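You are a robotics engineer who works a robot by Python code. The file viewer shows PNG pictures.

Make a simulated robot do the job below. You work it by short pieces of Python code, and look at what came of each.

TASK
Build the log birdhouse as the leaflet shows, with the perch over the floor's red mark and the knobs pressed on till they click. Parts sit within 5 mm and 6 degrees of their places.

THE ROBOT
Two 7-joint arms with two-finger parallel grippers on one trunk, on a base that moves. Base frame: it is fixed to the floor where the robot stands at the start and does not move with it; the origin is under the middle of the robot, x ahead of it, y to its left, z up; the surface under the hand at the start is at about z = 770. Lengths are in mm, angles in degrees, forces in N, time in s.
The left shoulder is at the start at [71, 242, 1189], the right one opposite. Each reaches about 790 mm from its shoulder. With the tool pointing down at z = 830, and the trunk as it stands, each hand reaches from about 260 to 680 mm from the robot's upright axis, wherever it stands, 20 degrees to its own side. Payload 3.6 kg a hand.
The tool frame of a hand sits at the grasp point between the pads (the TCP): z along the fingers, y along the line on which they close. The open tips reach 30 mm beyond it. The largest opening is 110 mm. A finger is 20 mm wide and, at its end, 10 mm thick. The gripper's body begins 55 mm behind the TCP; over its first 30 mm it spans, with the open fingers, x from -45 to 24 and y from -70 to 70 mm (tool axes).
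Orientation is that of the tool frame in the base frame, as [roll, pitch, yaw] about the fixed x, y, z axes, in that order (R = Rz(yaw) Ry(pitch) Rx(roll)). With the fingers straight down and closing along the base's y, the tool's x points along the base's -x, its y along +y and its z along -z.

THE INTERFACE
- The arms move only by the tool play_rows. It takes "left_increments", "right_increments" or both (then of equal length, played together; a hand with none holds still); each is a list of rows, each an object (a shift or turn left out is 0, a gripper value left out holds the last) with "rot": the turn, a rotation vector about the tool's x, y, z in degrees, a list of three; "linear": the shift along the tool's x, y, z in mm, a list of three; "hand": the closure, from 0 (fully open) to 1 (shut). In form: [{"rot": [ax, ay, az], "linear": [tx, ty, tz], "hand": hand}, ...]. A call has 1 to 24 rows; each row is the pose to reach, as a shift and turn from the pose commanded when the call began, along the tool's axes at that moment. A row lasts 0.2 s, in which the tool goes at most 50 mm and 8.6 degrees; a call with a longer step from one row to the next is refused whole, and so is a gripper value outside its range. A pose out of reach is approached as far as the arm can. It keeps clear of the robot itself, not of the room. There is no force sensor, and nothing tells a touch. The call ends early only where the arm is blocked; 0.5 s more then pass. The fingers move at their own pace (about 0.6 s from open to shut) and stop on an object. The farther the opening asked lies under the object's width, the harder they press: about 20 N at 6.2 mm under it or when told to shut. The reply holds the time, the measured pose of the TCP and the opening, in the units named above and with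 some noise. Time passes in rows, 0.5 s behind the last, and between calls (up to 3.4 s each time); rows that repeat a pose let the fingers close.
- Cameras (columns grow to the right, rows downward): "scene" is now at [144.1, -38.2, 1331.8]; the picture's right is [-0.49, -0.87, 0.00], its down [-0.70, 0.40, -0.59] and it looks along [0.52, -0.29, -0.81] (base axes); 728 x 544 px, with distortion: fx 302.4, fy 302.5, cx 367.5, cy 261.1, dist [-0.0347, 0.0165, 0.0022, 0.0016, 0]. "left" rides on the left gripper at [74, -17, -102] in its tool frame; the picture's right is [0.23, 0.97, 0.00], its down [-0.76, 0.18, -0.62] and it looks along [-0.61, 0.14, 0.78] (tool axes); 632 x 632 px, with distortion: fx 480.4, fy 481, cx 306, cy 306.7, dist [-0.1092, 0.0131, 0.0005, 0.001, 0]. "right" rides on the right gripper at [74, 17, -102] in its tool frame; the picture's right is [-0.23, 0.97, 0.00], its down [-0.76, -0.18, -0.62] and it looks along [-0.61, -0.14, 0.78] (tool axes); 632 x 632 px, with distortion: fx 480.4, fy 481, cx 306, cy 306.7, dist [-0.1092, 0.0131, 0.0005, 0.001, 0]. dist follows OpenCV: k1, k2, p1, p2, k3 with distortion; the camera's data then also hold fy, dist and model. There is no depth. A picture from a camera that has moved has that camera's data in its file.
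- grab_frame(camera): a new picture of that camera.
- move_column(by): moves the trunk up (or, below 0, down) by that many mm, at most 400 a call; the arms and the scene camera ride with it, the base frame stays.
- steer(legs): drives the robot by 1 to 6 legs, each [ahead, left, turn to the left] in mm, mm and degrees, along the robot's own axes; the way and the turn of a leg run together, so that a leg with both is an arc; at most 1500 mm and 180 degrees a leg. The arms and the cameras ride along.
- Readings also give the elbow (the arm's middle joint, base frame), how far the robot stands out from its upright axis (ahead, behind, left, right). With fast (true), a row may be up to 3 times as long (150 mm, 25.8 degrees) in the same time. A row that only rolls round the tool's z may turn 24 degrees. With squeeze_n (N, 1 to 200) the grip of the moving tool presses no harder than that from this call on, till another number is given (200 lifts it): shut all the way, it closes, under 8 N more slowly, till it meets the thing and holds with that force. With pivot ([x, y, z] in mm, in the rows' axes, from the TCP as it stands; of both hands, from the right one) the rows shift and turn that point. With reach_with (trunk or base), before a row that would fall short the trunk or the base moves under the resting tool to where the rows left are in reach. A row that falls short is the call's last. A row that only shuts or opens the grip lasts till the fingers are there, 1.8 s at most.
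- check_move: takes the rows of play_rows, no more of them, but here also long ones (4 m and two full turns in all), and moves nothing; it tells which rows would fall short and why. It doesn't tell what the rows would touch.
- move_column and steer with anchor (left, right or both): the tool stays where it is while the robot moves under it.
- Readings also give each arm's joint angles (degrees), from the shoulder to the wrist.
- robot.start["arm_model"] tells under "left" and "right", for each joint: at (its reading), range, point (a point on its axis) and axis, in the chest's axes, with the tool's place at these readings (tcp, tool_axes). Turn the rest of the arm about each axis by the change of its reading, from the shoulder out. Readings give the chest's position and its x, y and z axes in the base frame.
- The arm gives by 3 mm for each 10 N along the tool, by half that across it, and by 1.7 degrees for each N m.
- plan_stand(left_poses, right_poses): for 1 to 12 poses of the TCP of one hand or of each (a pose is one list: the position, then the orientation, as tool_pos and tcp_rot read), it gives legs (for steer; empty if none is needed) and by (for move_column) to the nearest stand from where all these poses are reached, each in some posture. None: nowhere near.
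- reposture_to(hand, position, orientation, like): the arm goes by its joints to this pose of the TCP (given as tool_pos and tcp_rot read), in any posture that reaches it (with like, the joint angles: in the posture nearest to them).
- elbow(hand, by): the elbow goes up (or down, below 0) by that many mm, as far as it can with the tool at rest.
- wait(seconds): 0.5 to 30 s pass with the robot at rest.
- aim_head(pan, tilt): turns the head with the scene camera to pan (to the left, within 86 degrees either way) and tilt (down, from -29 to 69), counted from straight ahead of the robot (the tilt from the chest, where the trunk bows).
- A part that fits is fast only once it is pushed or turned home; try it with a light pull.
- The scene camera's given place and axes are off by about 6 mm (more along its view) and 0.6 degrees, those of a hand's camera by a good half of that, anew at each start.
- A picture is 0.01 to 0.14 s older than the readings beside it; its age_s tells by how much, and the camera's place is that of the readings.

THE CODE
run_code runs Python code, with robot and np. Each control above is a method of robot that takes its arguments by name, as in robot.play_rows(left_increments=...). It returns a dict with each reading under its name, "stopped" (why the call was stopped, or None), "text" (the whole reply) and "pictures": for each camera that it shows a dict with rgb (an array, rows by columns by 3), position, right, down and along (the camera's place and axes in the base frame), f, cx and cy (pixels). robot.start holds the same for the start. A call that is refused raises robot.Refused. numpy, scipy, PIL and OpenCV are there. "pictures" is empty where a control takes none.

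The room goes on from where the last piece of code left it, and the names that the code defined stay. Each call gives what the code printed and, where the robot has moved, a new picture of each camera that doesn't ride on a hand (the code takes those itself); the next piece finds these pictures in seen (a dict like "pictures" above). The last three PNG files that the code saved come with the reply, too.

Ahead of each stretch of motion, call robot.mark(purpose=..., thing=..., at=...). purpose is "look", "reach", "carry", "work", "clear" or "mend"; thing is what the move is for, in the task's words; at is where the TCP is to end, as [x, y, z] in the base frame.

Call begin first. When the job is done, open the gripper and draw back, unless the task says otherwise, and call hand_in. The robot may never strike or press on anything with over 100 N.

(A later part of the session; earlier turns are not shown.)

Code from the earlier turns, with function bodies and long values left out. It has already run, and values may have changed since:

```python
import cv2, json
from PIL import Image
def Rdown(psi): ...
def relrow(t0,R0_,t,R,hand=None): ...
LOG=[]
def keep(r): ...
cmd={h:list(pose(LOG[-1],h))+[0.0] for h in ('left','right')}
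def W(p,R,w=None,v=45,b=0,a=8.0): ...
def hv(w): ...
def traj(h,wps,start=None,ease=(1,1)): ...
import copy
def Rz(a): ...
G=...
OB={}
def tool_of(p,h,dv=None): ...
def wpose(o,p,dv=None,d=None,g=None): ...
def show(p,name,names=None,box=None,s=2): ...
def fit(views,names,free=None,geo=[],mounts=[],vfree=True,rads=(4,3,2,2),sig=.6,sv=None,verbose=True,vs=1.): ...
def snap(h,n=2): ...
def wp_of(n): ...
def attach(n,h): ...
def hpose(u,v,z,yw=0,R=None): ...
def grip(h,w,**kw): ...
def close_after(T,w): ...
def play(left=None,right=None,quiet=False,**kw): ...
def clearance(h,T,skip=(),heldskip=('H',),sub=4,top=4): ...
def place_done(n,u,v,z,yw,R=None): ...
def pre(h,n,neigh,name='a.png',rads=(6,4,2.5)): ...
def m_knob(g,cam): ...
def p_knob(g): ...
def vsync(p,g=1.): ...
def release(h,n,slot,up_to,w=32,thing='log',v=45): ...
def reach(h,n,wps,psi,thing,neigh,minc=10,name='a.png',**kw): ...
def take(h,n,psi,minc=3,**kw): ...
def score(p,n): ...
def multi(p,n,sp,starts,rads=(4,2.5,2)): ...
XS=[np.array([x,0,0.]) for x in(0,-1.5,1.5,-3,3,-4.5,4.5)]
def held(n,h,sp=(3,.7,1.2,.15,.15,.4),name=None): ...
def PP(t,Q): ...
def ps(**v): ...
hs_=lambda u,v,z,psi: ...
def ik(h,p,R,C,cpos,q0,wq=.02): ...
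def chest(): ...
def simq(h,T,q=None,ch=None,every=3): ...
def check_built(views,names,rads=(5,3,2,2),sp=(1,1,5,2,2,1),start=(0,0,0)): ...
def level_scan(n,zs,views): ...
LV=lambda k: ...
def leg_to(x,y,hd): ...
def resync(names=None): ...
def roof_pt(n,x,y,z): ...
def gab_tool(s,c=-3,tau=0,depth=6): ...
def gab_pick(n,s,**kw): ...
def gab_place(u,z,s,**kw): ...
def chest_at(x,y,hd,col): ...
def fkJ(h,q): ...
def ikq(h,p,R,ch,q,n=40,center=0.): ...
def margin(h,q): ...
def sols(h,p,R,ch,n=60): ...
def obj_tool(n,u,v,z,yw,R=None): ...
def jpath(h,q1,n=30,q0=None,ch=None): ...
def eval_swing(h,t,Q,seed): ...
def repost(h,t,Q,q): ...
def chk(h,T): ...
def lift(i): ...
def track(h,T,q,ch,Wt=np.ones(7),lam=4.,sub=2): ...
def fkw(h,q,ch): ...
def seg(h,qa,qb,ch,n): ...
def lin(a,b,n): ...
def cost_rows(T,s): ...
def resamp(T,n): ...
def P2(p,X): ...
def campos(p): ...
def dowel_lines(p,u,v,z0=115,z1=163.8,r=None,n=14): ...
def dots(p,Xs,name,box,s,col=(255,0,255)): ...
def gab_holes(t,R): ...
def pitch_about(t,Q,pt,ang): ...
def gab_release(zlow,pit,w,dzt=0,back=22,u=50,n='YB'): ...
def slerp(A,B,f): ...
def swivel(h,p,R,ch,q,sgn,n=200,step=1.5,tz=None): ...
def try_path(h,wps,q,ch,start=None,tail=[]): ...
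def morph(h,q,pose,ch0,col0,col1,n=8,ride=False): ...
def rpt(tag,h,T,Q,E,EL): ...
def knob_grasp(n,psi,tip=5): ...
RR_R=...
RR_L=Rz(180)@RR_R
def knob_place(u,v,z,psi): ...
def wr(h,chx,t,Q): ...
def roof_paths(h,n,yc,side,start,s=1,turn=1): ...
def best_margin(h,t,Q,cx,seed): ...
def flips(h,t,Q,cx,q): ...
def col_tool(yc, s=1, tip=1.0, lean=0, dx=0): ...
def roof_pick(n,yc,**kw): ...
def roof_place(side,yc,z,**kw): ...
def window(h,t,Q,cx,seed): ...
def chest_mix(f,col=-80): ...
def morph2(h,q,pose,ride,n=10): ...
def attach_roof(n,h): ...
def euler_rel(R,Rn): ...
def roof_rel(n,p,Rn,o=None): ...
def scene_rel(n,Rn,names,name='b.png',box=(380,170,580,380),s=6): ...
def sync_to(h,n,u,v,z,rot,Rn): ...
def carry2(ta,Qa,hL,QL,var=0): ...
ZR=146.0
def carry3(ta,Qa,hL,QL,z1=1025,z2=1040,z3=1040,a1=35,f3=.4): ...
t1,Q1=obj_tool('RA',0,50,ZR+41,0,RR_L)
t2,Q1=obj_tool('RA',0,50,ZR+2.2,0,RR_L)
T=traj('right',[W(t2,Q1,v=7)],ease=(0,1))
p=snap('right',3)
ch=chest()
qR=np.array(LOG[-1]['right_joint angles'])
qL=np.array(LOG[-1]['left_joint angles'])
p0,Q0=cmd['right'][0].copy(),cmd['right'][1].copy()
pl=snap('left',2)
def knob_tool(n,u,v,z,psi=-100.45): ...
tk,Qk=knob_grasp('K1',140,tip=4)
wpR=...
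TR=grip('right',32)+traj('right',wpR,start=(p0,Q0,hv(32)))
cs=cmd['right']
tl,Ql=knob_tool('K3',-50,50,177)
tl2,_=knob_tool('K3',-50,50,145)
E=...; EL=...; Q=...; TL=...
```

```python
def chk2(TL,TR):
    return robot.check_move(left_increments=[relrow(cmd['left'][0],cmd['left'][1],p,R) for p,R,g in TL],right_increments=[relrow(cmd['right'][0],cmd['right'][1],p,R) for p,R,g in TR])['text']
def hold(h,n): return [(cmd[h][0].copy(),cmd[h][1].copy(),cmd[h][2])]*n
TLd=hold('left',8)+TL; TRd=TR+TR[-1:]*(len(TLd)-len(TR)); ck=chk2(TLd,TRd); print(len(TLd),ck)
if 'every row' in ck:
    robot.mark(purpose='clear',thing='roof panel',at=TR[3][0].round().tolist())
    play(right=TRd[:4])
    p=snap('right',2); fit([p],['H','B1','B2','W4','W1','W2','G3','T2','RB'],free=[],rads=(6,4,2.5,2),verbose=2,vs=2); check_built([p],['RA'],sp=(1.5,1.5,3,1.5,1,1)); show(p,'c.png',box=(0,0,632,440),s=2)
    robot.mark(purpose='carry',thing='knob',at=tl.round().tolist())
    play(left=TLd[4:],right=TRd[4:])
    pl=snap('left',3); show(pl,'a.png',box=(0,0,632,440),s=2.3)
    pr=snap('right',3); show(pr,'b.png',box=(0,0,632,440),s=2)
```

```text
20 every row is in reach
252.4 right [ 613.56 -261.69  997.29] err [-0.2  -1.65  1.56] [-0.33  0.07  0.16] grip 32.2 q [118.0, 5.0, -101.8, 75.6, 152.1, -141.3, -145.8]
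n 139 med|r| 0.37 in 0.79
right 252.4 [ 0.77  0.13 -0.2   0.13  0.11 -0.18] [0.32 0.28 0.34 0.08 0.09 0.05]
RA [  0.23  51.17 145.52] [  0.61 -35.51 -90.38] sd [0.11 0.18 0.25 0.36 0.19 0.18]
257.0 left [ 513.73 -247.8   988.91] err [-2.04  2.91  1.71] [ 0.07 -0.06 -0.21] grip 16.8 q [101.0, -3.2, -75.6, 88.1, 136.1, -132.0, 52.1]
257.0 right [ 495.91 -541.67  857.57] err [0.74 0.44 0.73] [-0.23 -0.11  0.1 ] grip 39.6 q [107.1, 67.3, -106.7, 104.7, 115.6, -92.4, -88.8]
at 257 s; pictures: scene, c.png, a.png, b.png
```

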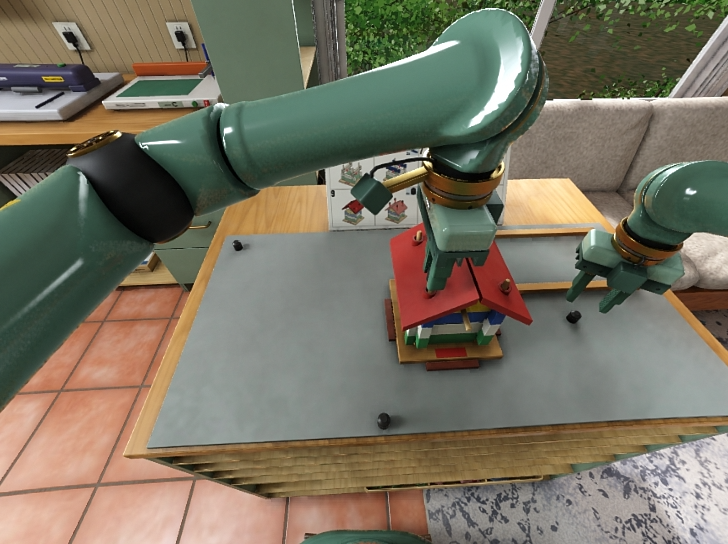

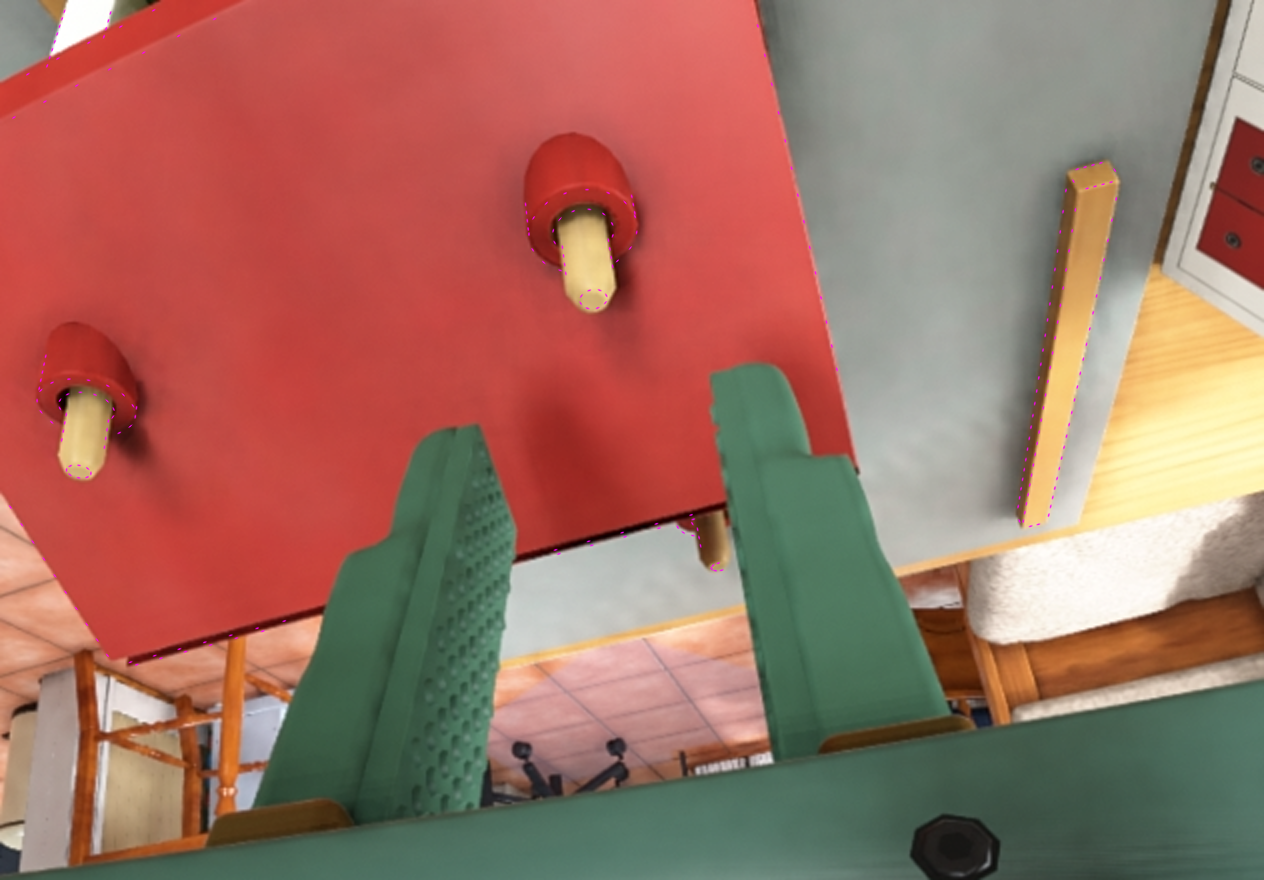

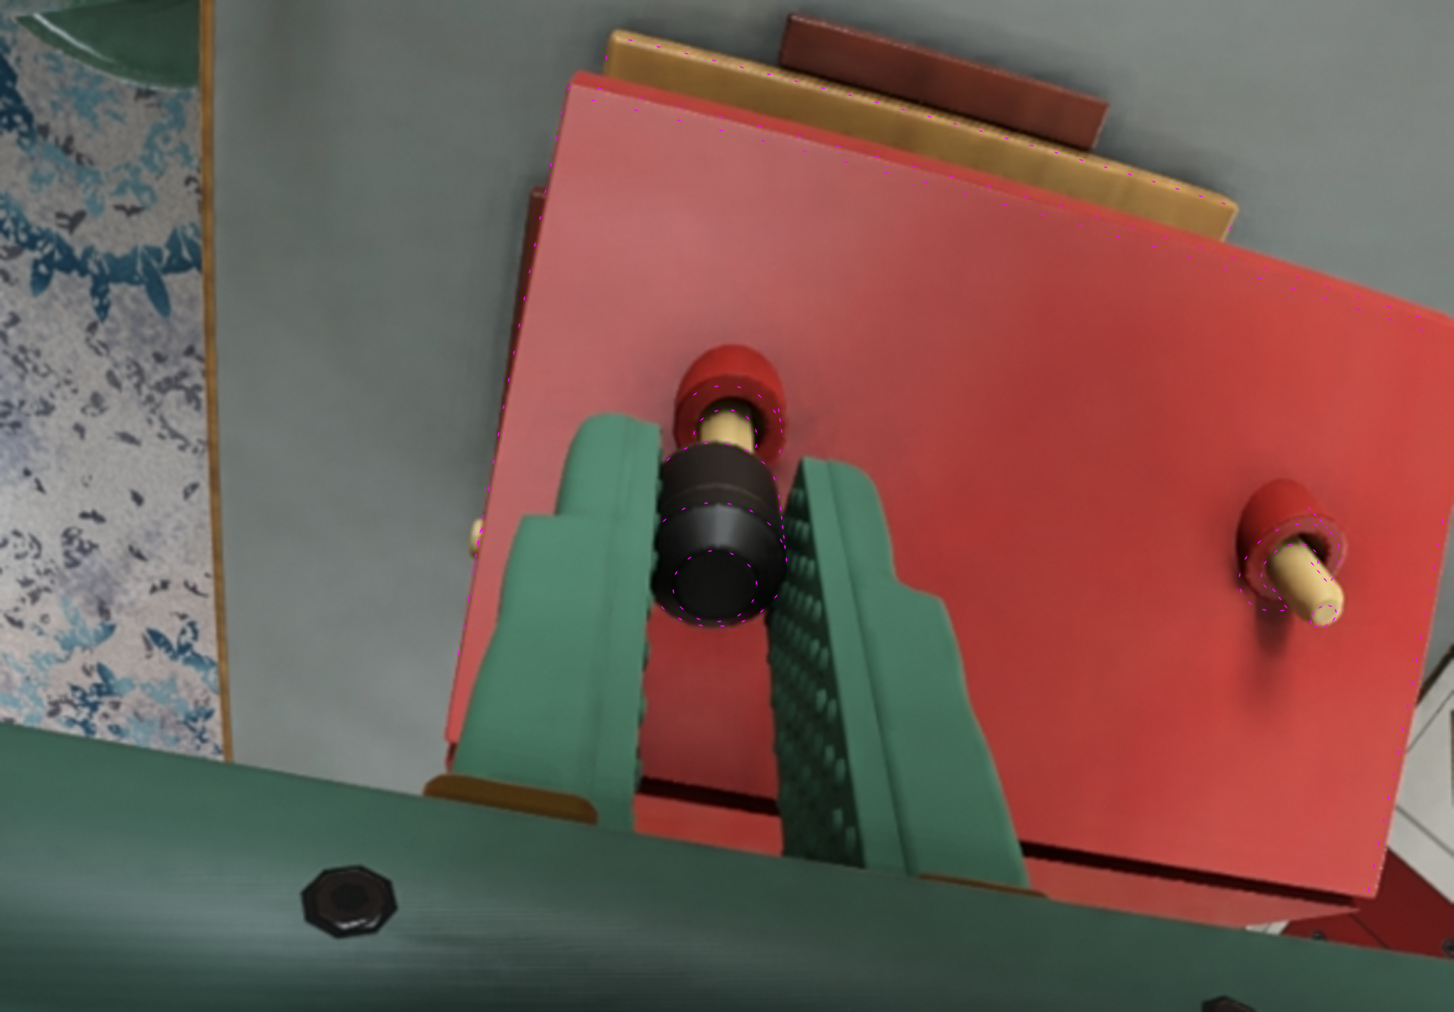

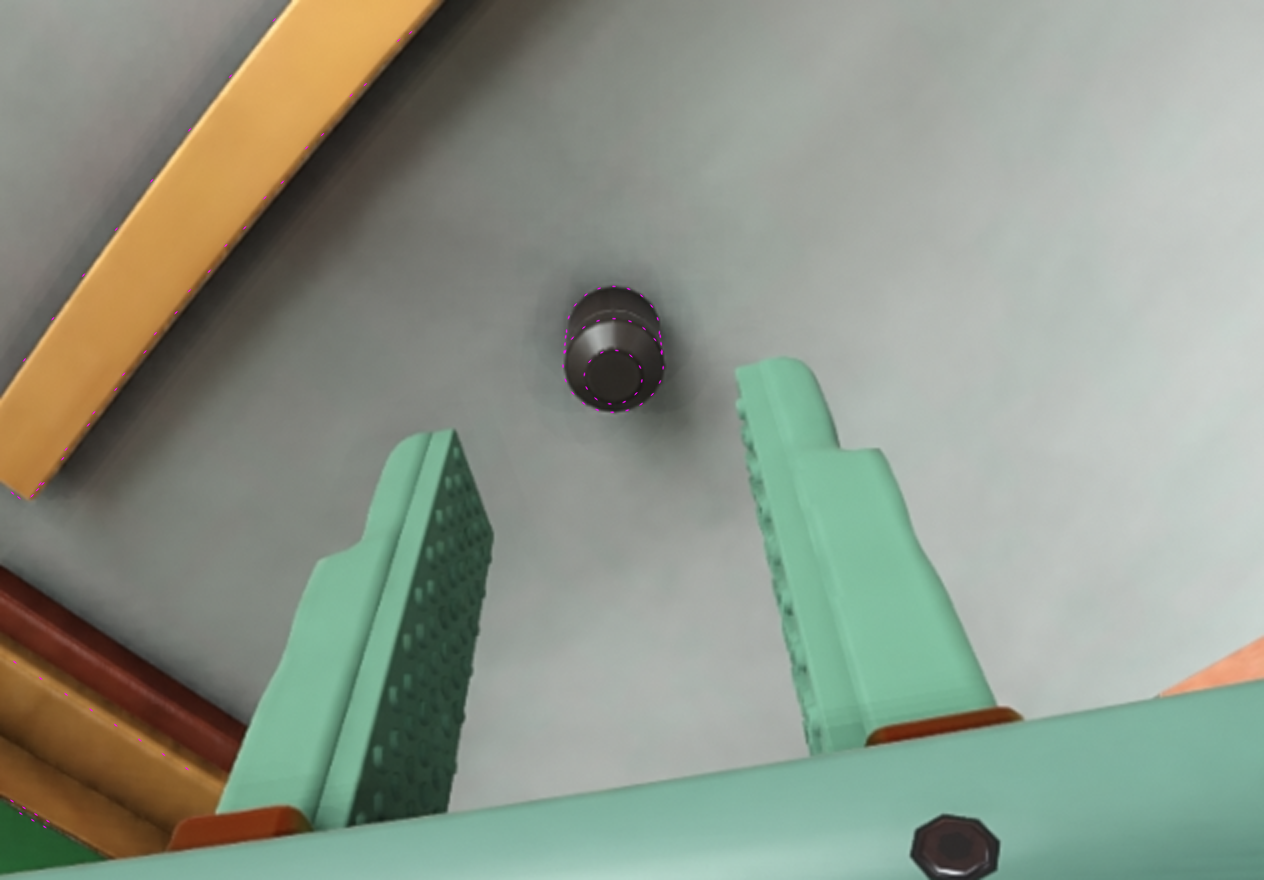

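```python
place_done('RA',.2,51.2,145.5,0,RR_L); place_done('RB',0,-51.2,145.4,0,RR_R)
def knob_rel(n,p):
    t,R=wpose(OB[n],p); T0,Q0=wp_of('H'); return Q0.T@(t-T0),np.degrees(np.arccos(R[2,2])).round(2)
def knob_look(h,n,dow,name='a.png',sp=(.7,.4,.5,.2,.2,.01),rads=(6,4,2.5,2),box=(200,130,420,300)):
    p=snap(h,3); r0=knob_rel(n,p)[0]
    o=OB[n]; t_=o['t'].copy(); o['t0']=o['t'].copy(); o['R0']=o['R'].copy(); o['sp']=list(sp); fit([p],[n],vfree=False,rads=(3,2,1.5),verbose=0)
    fit([p],['H','RA','RB']+[k for k in('K1','K2','K3','K4') if OB[k].get('built')],free=[],rads=rads,verbose=2,vs=2)
    print('in hand',o['t'],'moved',o['t']-t_,'| reading',r0,'| fitted',*knob_rel(n,p))
    if name:
        im=show(p,None,box=box,s=6)
        for u in P2(p,dowel_lines(p,*dow,z0=153,z1=164,n=6)):
            a=(u+.5-box[:2])*6; cv2.circle(im,tuple((a*16).astype(int).tolist()),24,(0,255,255),-1,cv2.LINE_AA,4)
        Image.fromarray(im).save(name)
    return p
pl=knob_look('left','K3',(-50,50)); show(pl,'b.png',box=(0,0,632,440),s=2.3)
pr=pre('right','K1',['T1'],name=None,rads=(3,2))
```

```text
n 162 med|r| 0.28 in 0.76
left 257.0 [-0.3  -0.64 -0.31 -0.15  0.07 -0.08] [0.41 0.27 0.29 0.07 0.12 0.07]
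in hand [-0.88 -0.02 32.31] moved [-0.1   0.01 -0.06] | reading [-52.51  52.54 178.71] | fitted [-52.89  51.35 178.66] 0.1
n 80 med|r| 0.44 in 0.66
right 257.0 [ 0.26  0.16  0.45  0.01 -0.02  0.  ] [0.41 0.72 0.69 0.11 0.11 0.1 ]
K1 [ 495.12 -541.95    0.  ] -0.0 moved [-0.05  0.16  0.  ]
at 257 s; pictures: a.png, b.png
```

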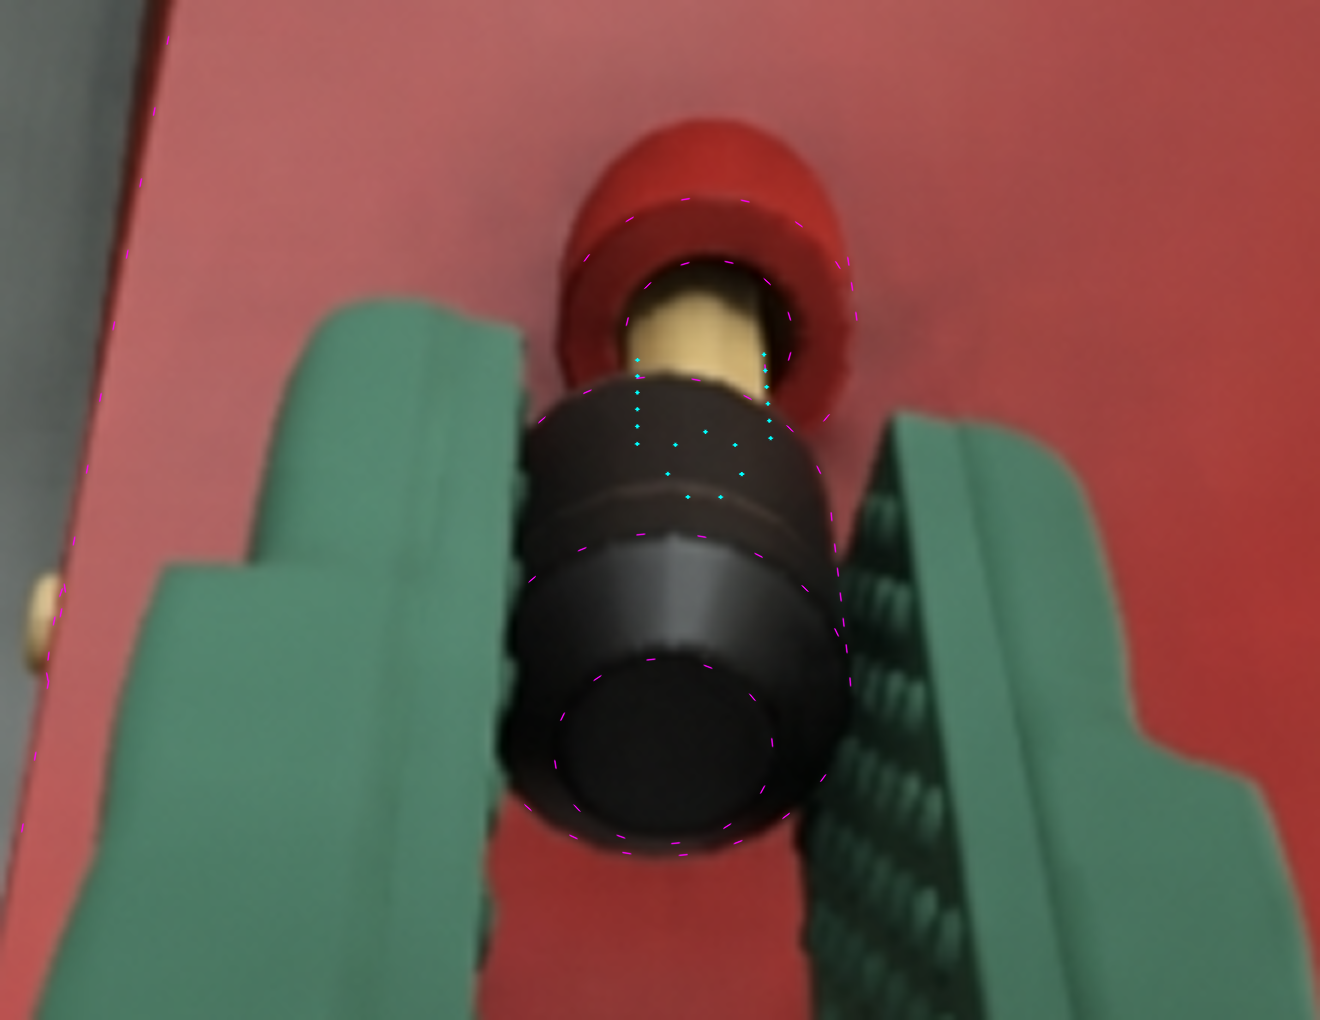

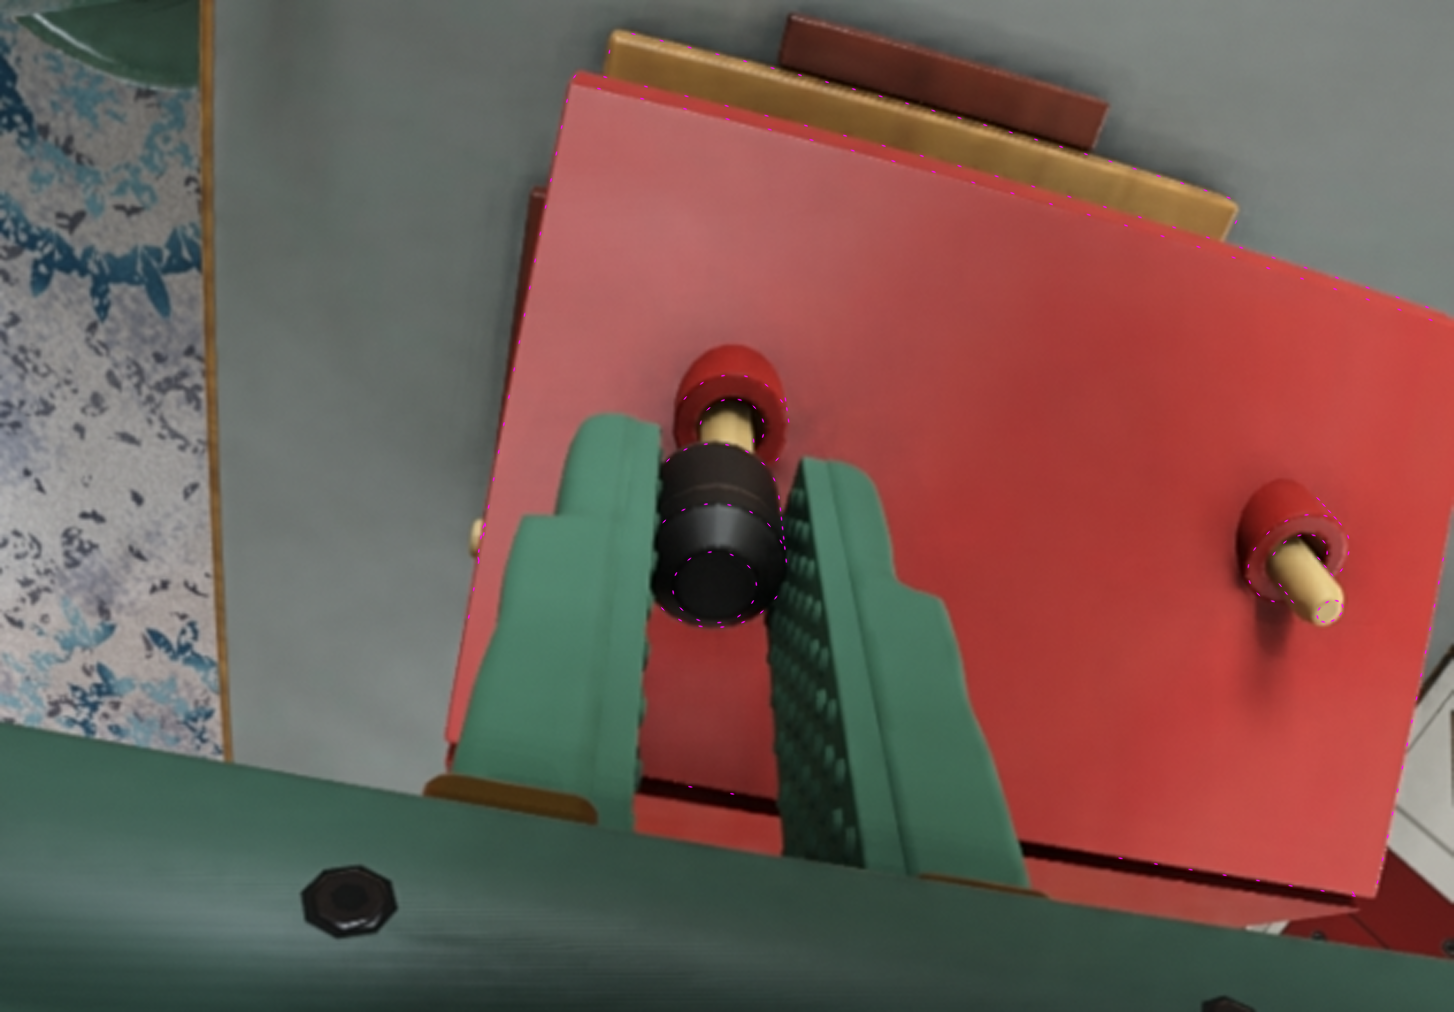

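```python
def knob_sync(h,n,u,v,z,g=1.,psi=None):
    Q=cmd[h][1]; tm=hpose(u,v,z)[0]-Q@OB[n]['t']; d=tm-cmd[h][0]; print('sync',d); cmd[h][0]=cmd[h][0]+d*[g,g,1]
knob_sync('left','K3',-52.6,51.4,178.7,g=.85)
t1,Ql=knob_tool('K3',-50,50,171); t2,_=knob_tool('K3',-50,50,159)
TL=traj('left',[W(t1,Ql,v=5),W(t2,Ql,v=4.5)],ease=(0,0))
tk,Qk=knob_grasp('K1',140,tip=4)
TR=close_after(traj('right',[W(tk+[0,0,24],Qk,v=22,b=5),W(tk,Qk,v=14)]),6); print(len(TL),len(TR),clearance('right',TR[:-1],top=2))
robot.mark(purpose='carry',thing='knob',at=t2.round().tolist())
play(left=TL,right=TR)
pl=knob_look('left','K3',(-50,50))
pr=snap('right',3); tt,RR=tool_of(pr,'right'); o=attach('K1','right'); o['t']=RR.T@(wp_of_K1-tt) if False else o['t']+[0,0,(tt-cmd['right'][0])[2]*.7]; multi(pr,'K1',(1.5,.5,.8,.2,.2,.01),XS[:3],rads=(3,2)); show(pr,'b.png',box=(180,130,440,340),s=4)
```

```text
sync [-2.29  1.95  1.64]
5 5 [('table', (4.0, '', 3)), ('K1', (11.0, 'f1', 1))]
258.3 left [ 514.72 -250.15  969.8 ] err [-1.06  0.47  0.65] [-0.07 -0.   -0.13] grip 16.8 q [98.4, -3.3, -76.1, 88.3, 132.7, -131.1, 51.0]
258.3 right [ 495.93 -543.09  811.23] err [ 0.81 -1.14 -0.61] [0.45 0.42 0.14] grip 17.2 q [102.9, 65.4, -109.9, 101.6, 110.7, -84.0, -92.7]
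n 128 med|r| 0.21 in 0.78
left 258.3 [ 0.63 -0.03 -0.44 -0.17  0.01 -0.06] [0.38 0.24 0.29 0.07 0.12 0.07]
in hand [-0.58 -0.11 32.36] moved [ 0.31 -0.09  0.05] | reading [-51.12  50.23 159.65] | fitted [-50.61  50.22 159.39] 0.25
scores [0.51, 0.5, 0.14]
K1 in hand [-1.04 -0.03 33.23] [180.     0.01 -40.  ] sd [0.44 0.31 0.75 0.2  0.2  0.01]
at 258 s; pictures: scene, a.png, b.png
```

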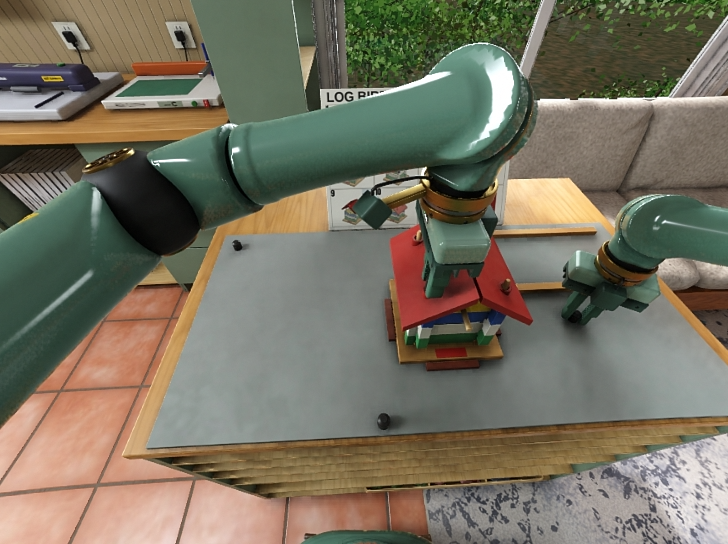

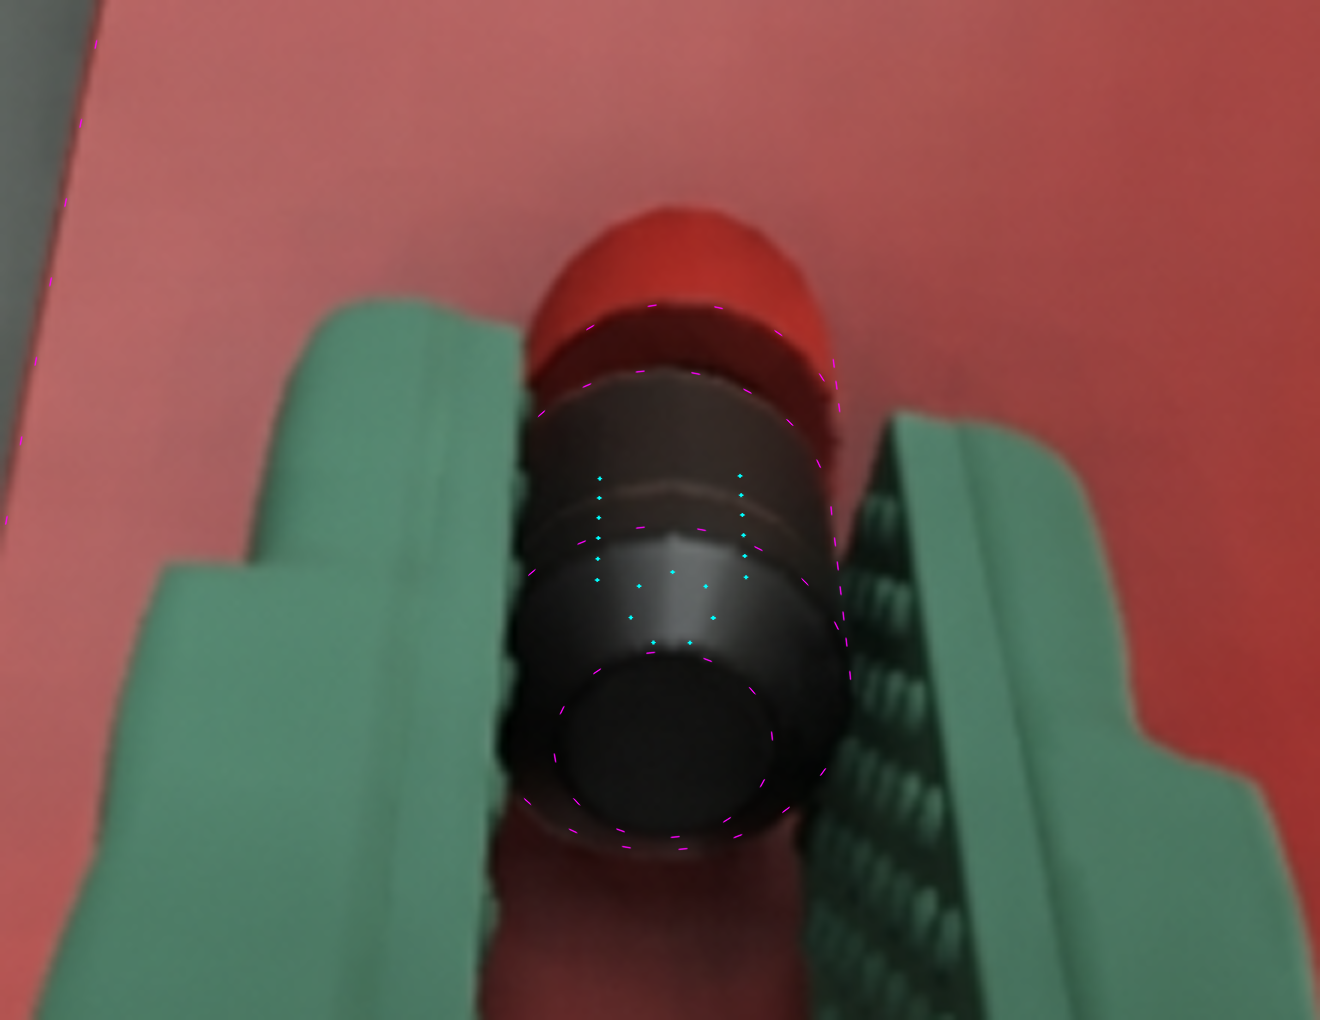

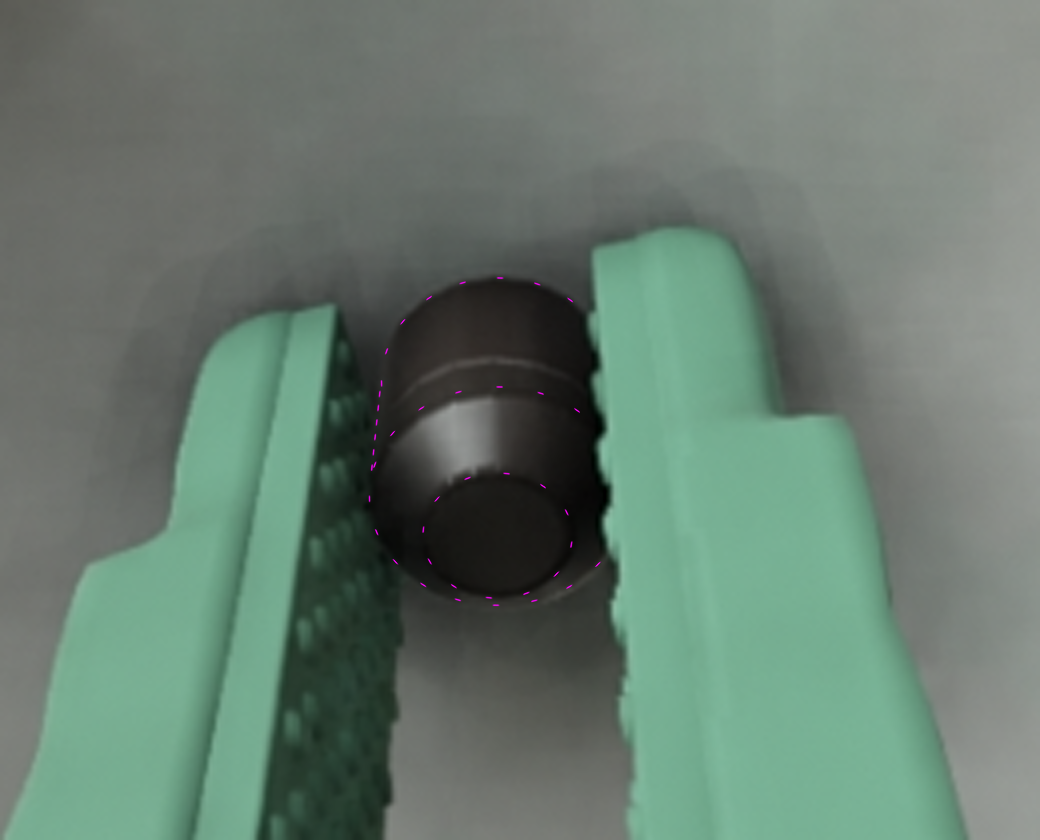

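```python
def rows(h,T,**kw):
    r=keep(robot.play_rows(**{h+'_increments':[relrow(cmd[h][0],cmd[h][1],p,R,g) for p,R,g in T]},**kw)); cmd[h]=[T[-1][0].copy(),T[-1][1].copy(),T[-1][2]]
    odd=[l for l in r['text'].split('\n') if not any(l.startswith(k) for k in ('time','left_','right_','trunk travel','robot x','stands out','chest ','head pan','left joints allow','right joints allow'))]
    print(r['time'],'stopped',r['stopped'],odd,'err',np.array(r[h+'_tool_pos'])-cmd[h][0],'grip',r[h+'_grip_width']); return r
t3,Ql=knob_tool('K3',-49.8,50,147)
robot.mark(purpose='work',thing='knob',at=knob_tool('K3',-50,50,154)[0].round().tolist())
r=rows('left',traj('left',[W(t3,Ql,v=3.2)],ease=(0,0)))
pl=knob_look('left','K3',(-50,50),sp=(.3,.3,2,.2,.2,.01))
```

```text
259.4 stopped None [] err [-1.11  0.57  5.31] grip 17.2
n 127 med|r| 0.2 in 0.86
left 259.4 [-0.29 -0.17  0.12 -0.22  0.07 -0.01] [0.36 0.22 0.28 0.07 0.12 0.07]
in hand [-0.55 -0.07 32.65] moved [0.03 0.04 0.29] | reading [-49.96  50.56 152.29] | fitted [-50.25  49.84 152.41] 0.47
at 259 s; pictures: scene, a.png
```

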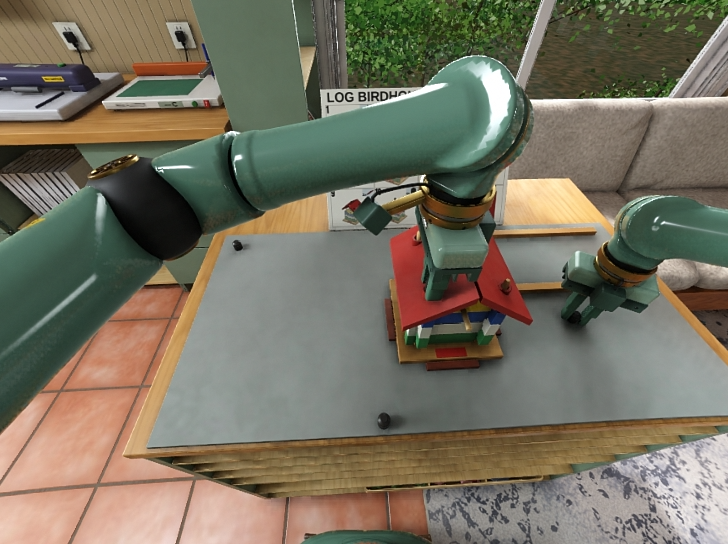

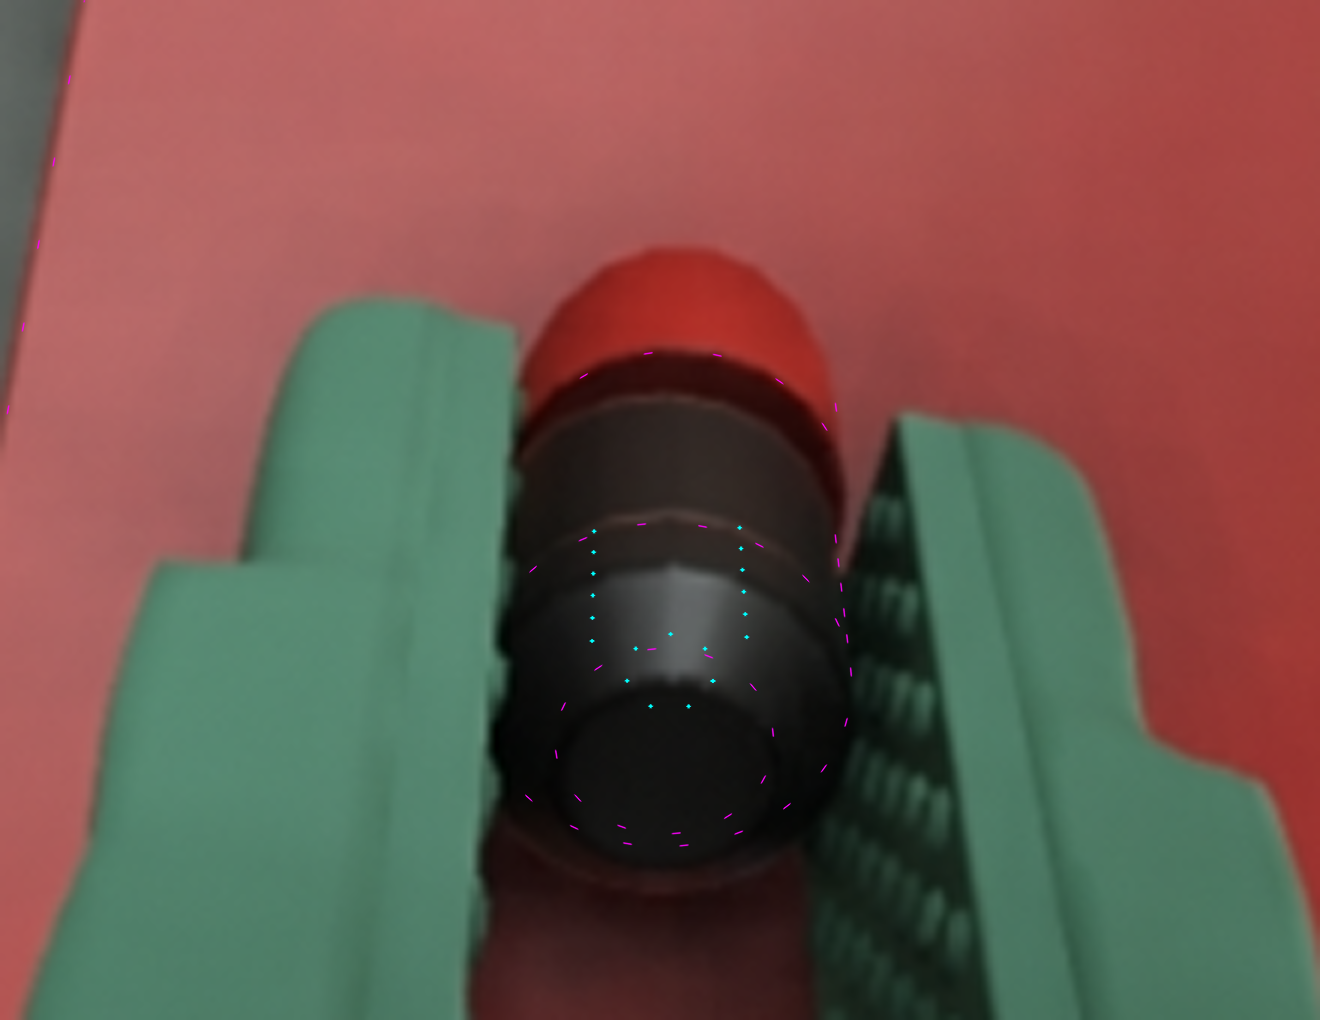

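```python
def knob_refit(p,n,zs=(0,-1.5,-3,-4.5,-6,1.5,3)):
    o=OB[n]; multi(p,n,(.25,.25,4,.2,.2,.01),[np.array([0,0,z]) for z in zs],rads=(2,1.5)); print('rel',*knob_rel(n,p))
K3h=copy.deepcopy(OB['K3']); OB['K3']['t']=np.array([-.75,-.05,32.35])
knob_refit(pl,'K3'); show(pl,'a.png',box=(260,160,360,290),s=10)
pr=snap('right',2); Image.fromarray(pr['rgb']).save('b.png')
```

```text
scores [0.42, 0.41, 0.35, 0.35, 0.17, 0.17, 0.17]
K3 in hand [-0.73 -0.02 30.06] [180.    -0.05  70.  ] sd [0.24 0.19 0.65 0.2  0.2  0.01]
rel [-50.21  49.67 155.  ] 0.47
at 259 s; pictures: a.png, b.png
```

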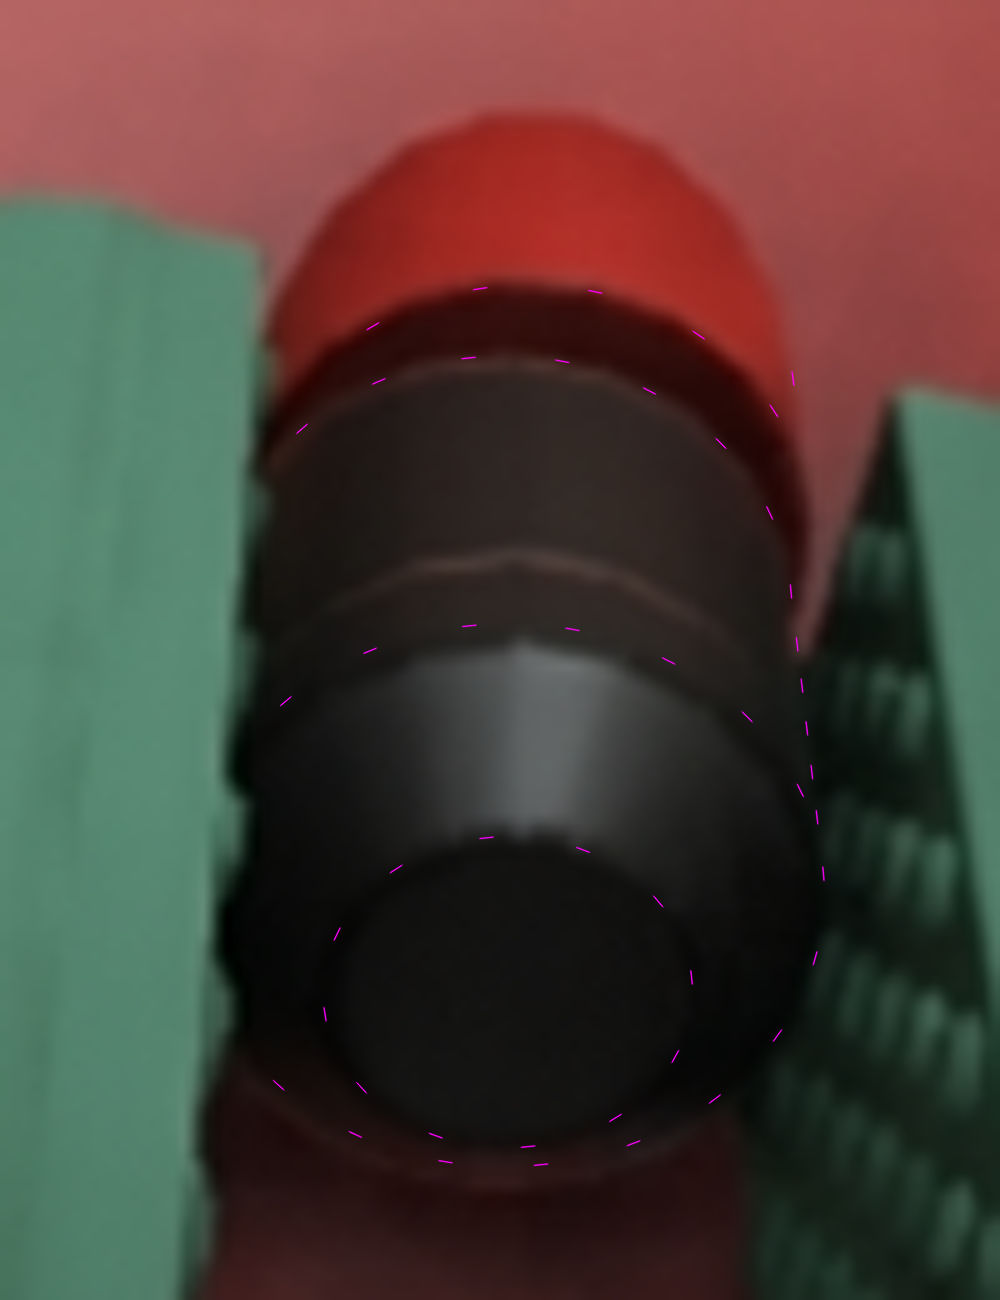

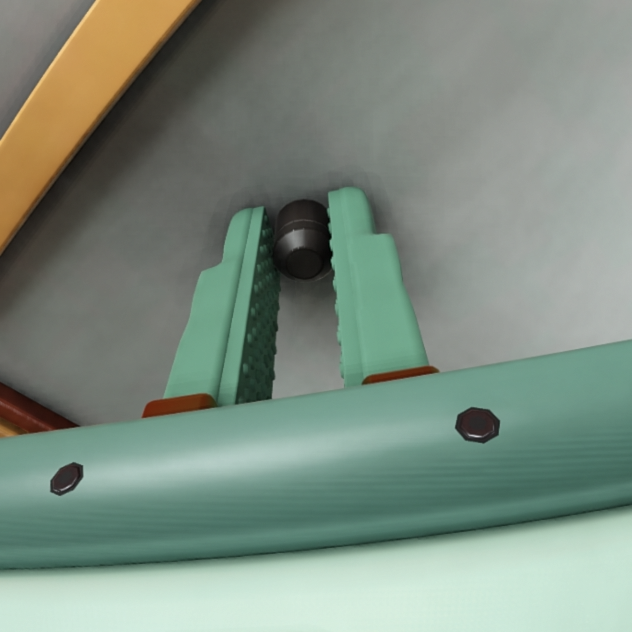

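```python
tn,_=knob_tool('K3',-49.8,50,155.2); print(tn-cmd['left'][0])
robot.mark(purpose='work',thing='knob',at=(tn+[0,0,6]).round().tolist())
g=cmd['left'][2]
r=rows('left',[((tn+cmd['left'][0])/2,Ql,g),(tn,Ql,g)])
pa=knob_look('left','K3',(-50,50),sp=(.3,.3,2,.2,.2,.01),name=None)
r=rows('left',[(tn+[0,0,z],Ql,g) for z in (0,2,4,6)],squeeze_n=4)
pl=snap('left',3); fit([pl],['H','RA','RB'],free=[],rads=(6,4,2.5,2),verbose=2,vs=2); knob_refit(pl,'K3',zs=(0,1.5,3,4.5,6,7.5)); show(pl,'a.png',box=(200,130,420,300),s=6)
```

```text
[-0.06  0.17  5.9 ]
260.2 stopped None [] err [-0.85  0.2  -0.79] grip 17.1
n 127 med|r| 0.24 in 0.85
left 260.2 [ 0.3   0.24 -0.7  -0.19  0.05 -0.02] [0.37 0.23 0.29 0.07 0.12 0.07]
in hand [-0.71 -0.02 29.57] moved [ 0.02 -0.   -0.49] | reading [-50.44  49.76 154.86] | fitted [-50.25  49.63 154.89] 0.15
261.5 stopped None [] err [ 0.45  0.1  -2.99] grip 17.6
n 129 med|r| 0.33 in 0.85
left 261.5 [-0.8   0.05  0.96 -0.17  0.06  0.1 ] [0.39 0.23 0.29 0.07 0.12 0.07]
scores [0.43, 0.43, 0.35, 0.35, 0.12, 0.1]
K3 in hand [-0.63  0.03 35.51] [180.    -0.05  70.  ] sd [0.23 0.15 0.57 0.2  0.2  0.01]
rel [-50.2   49.34 154.11] 0.15
at 262 s; pictures: scene, a.png
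```

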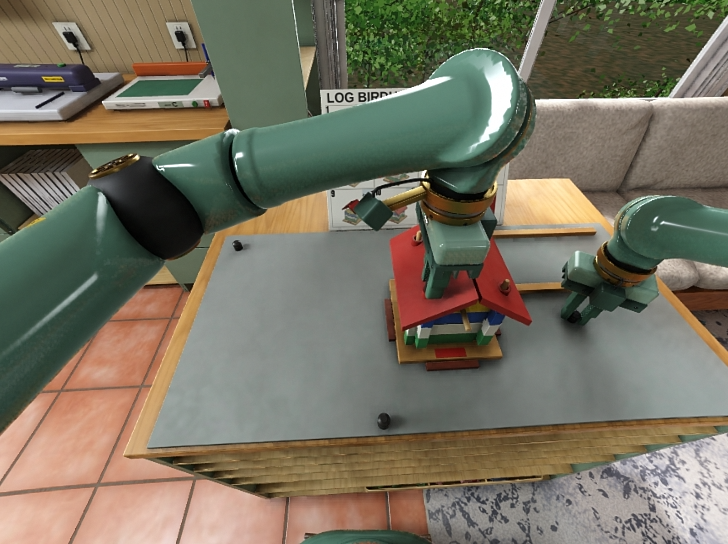

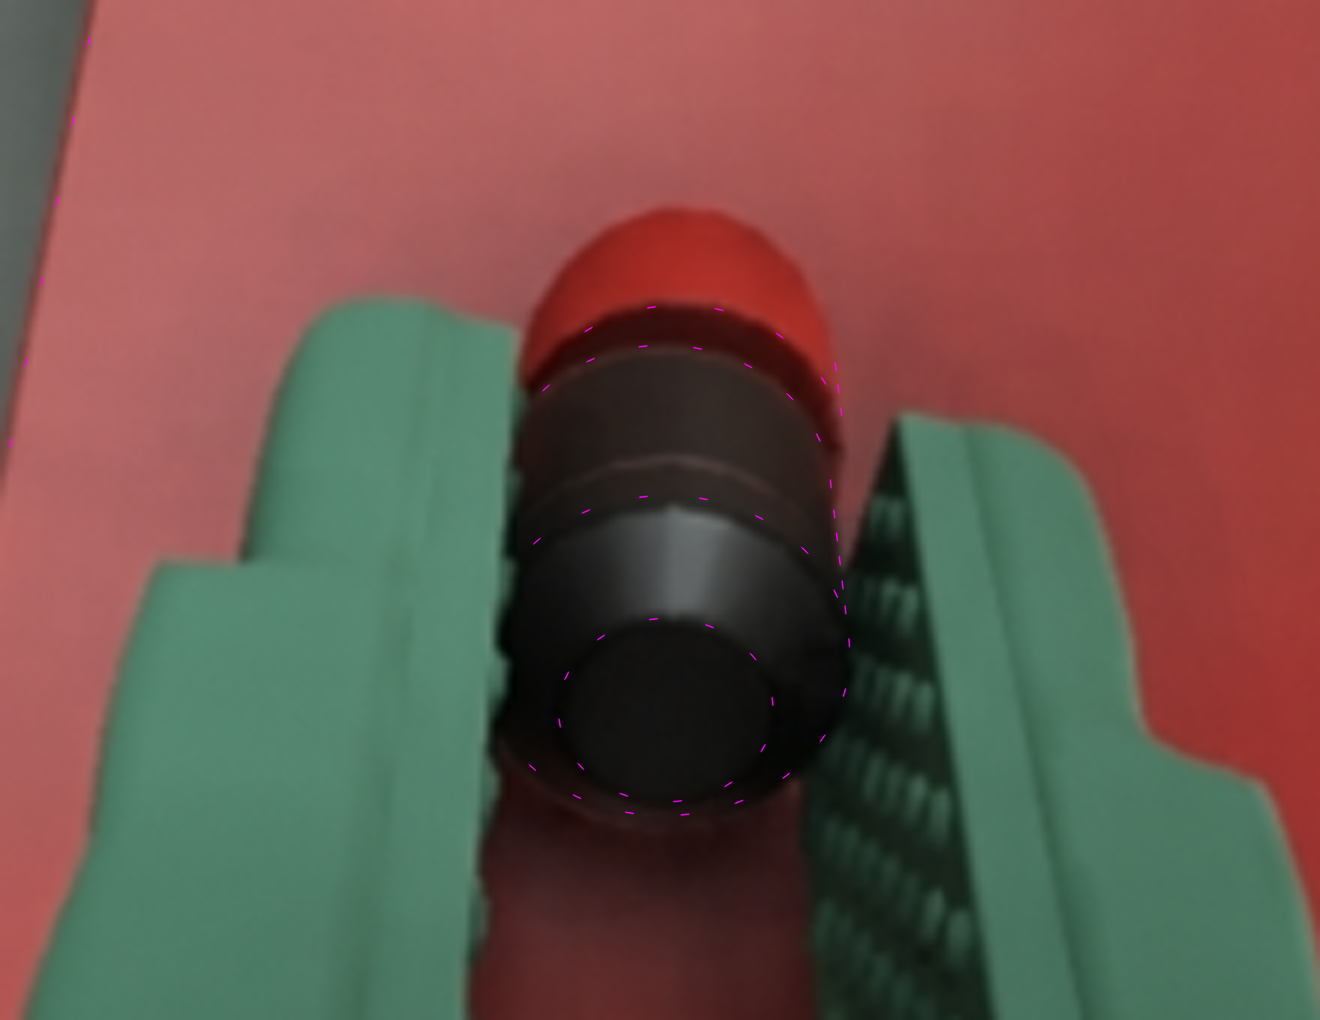

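```python
def knob_done(n,u,v,z=155.):
    OB[n]=dict(ty='knob',t=hpose(u,v,z)[0]-[0,0,G['zt']],R=OB['H']['R'].copy(),mode='table',frame=None,built=True,slot=(u,v,z,0,None))
def knob_height(p,n,zs=(0,-1.5,1.5),fitv=True):
    p['objs']=dict(OB)
    if fitv: fit([p],['H','RA','RB'],free=[],rads=(6,4,2.5,2),verbose=0,vs=2)
    out=[]
    for z in zs:
        o=copy.deepcopy(OB[n]); o['mode']='free'; o['t0']=o['t'].copy(); o['R0']=o['R'].copy(); o['sp']=[.15,.15,4,.1,.1,.01]; o['t']=o['t']+[0,0,z]
        q=dict(p); q['objs']=dict(p['objs']); q['objs'][n]=o; fit([q],[n],vfree=False,rads=(2,1.5),verbose=0); out.append((round(score(q,n),2),(OB['H']['R'].T@(o['t']-OB['H']['t'])).round(2).tolist(),round(float(o['sd'][2]),2)))
    return sorted(out,reverse=True)
def gap_px(p,u,v):   # colour profile down the knob's front, in mm of height on the knob's own front line
    c=campos(p); a=hpose(u,v,0)[0]; d=c-a; d[2]=0; d/=np.linalg.norm(d); zs=np.arange(146,160.01,.1)
    X=np.array([hpose(u,v,z)[0]+d*G['kr'] for z in zs]); U=P2(p,X); im=p['rgb'].astype(np.float32)
    pr_=sum(cv2.remap(im,(U[:,0]+k)[None].astype(np.float32),U[:,1][None].astype(np.float32),cv2.INTER_CUBIC)[0] for k in(-2,-1,0,1,2))/5
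    gR=np.gradient(pr_[:,0]); gG=np.gradient(pr_[:,1]); i=gR.argmin(); j=i+12+gG[i+12:].argmax()
    return round(zs[i],2),round(zs[j],2),round(zs[j]-zs[i],2)
knob_done('K3',-50,50); print(knob_height(pl,'K3',fitv=False),gap_px(pl,-50,50),gap_px(pa,-50,50))
vsync(pl,1)
def top_tool(u,v,ztip,Q): return hpose(u,v,ztip+30)[0],Q
p0=cmd['left'][0].copy(); ta_,_=top_tool(-50,50,181,Ql); tb_,_=top_tool(-50,50,164.5,Ql)
robot.mark(purpose='work',thing='knob',at=top_tool(-50,50,176,Ql)[0].round().tolist())
T=[(p0+[0,0,3],Ql,hv(24)),((p0+ta_)/2+[0,0,3],Ql,hv(24)),(ta_,Ql,hv(24)),(ta_,Ql,1.)]+traj('left',[W(tb_,Ql,v=3.5)],start=(ta_,Ql,1.),ease=(0,0))
r=rows('left',T,squeeze_n=200)
pb=snap('left',3); print(knob_height(pb,'K3'),gap_px(pb,-50,50)); t,R=tool_of(pb,'left'); print('tips at',OB['H']['R'].T@(t-wp_of('H')[0])-[0,0,30]); show(pb,'a.png',box=(200,100,420,270),s=6)
```

```text
[(0.34, [-50.03, 49.99, 155.58], 0.42), (0.32, [-50.02, 49.99, 155.06], 0.52), (0.28, [-49.99, 50.0, 156.75], 0.44)] (np.float64(150.3), np.float64(155.5), np.float64(5.2)) (np.float64(150.2), np.float64(155.3), np.float64(5.1))
264.1 stopped None [] err [-0.8   1.78 12.46] grip 0.1
[(0.71, [-50.01, 50.0, 155.31], 0.7), (0.71, [-50.02, 49.99, 155.32], 0.69), (0.55, [-50.01, 49.99, 156.65], 0.8)] (np.float64(150.1), np.float64(155.4), np.float64(5.3))
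tips at [-50.89  50.65 176.46]
at 264 s; pictures: scene, a.png
```

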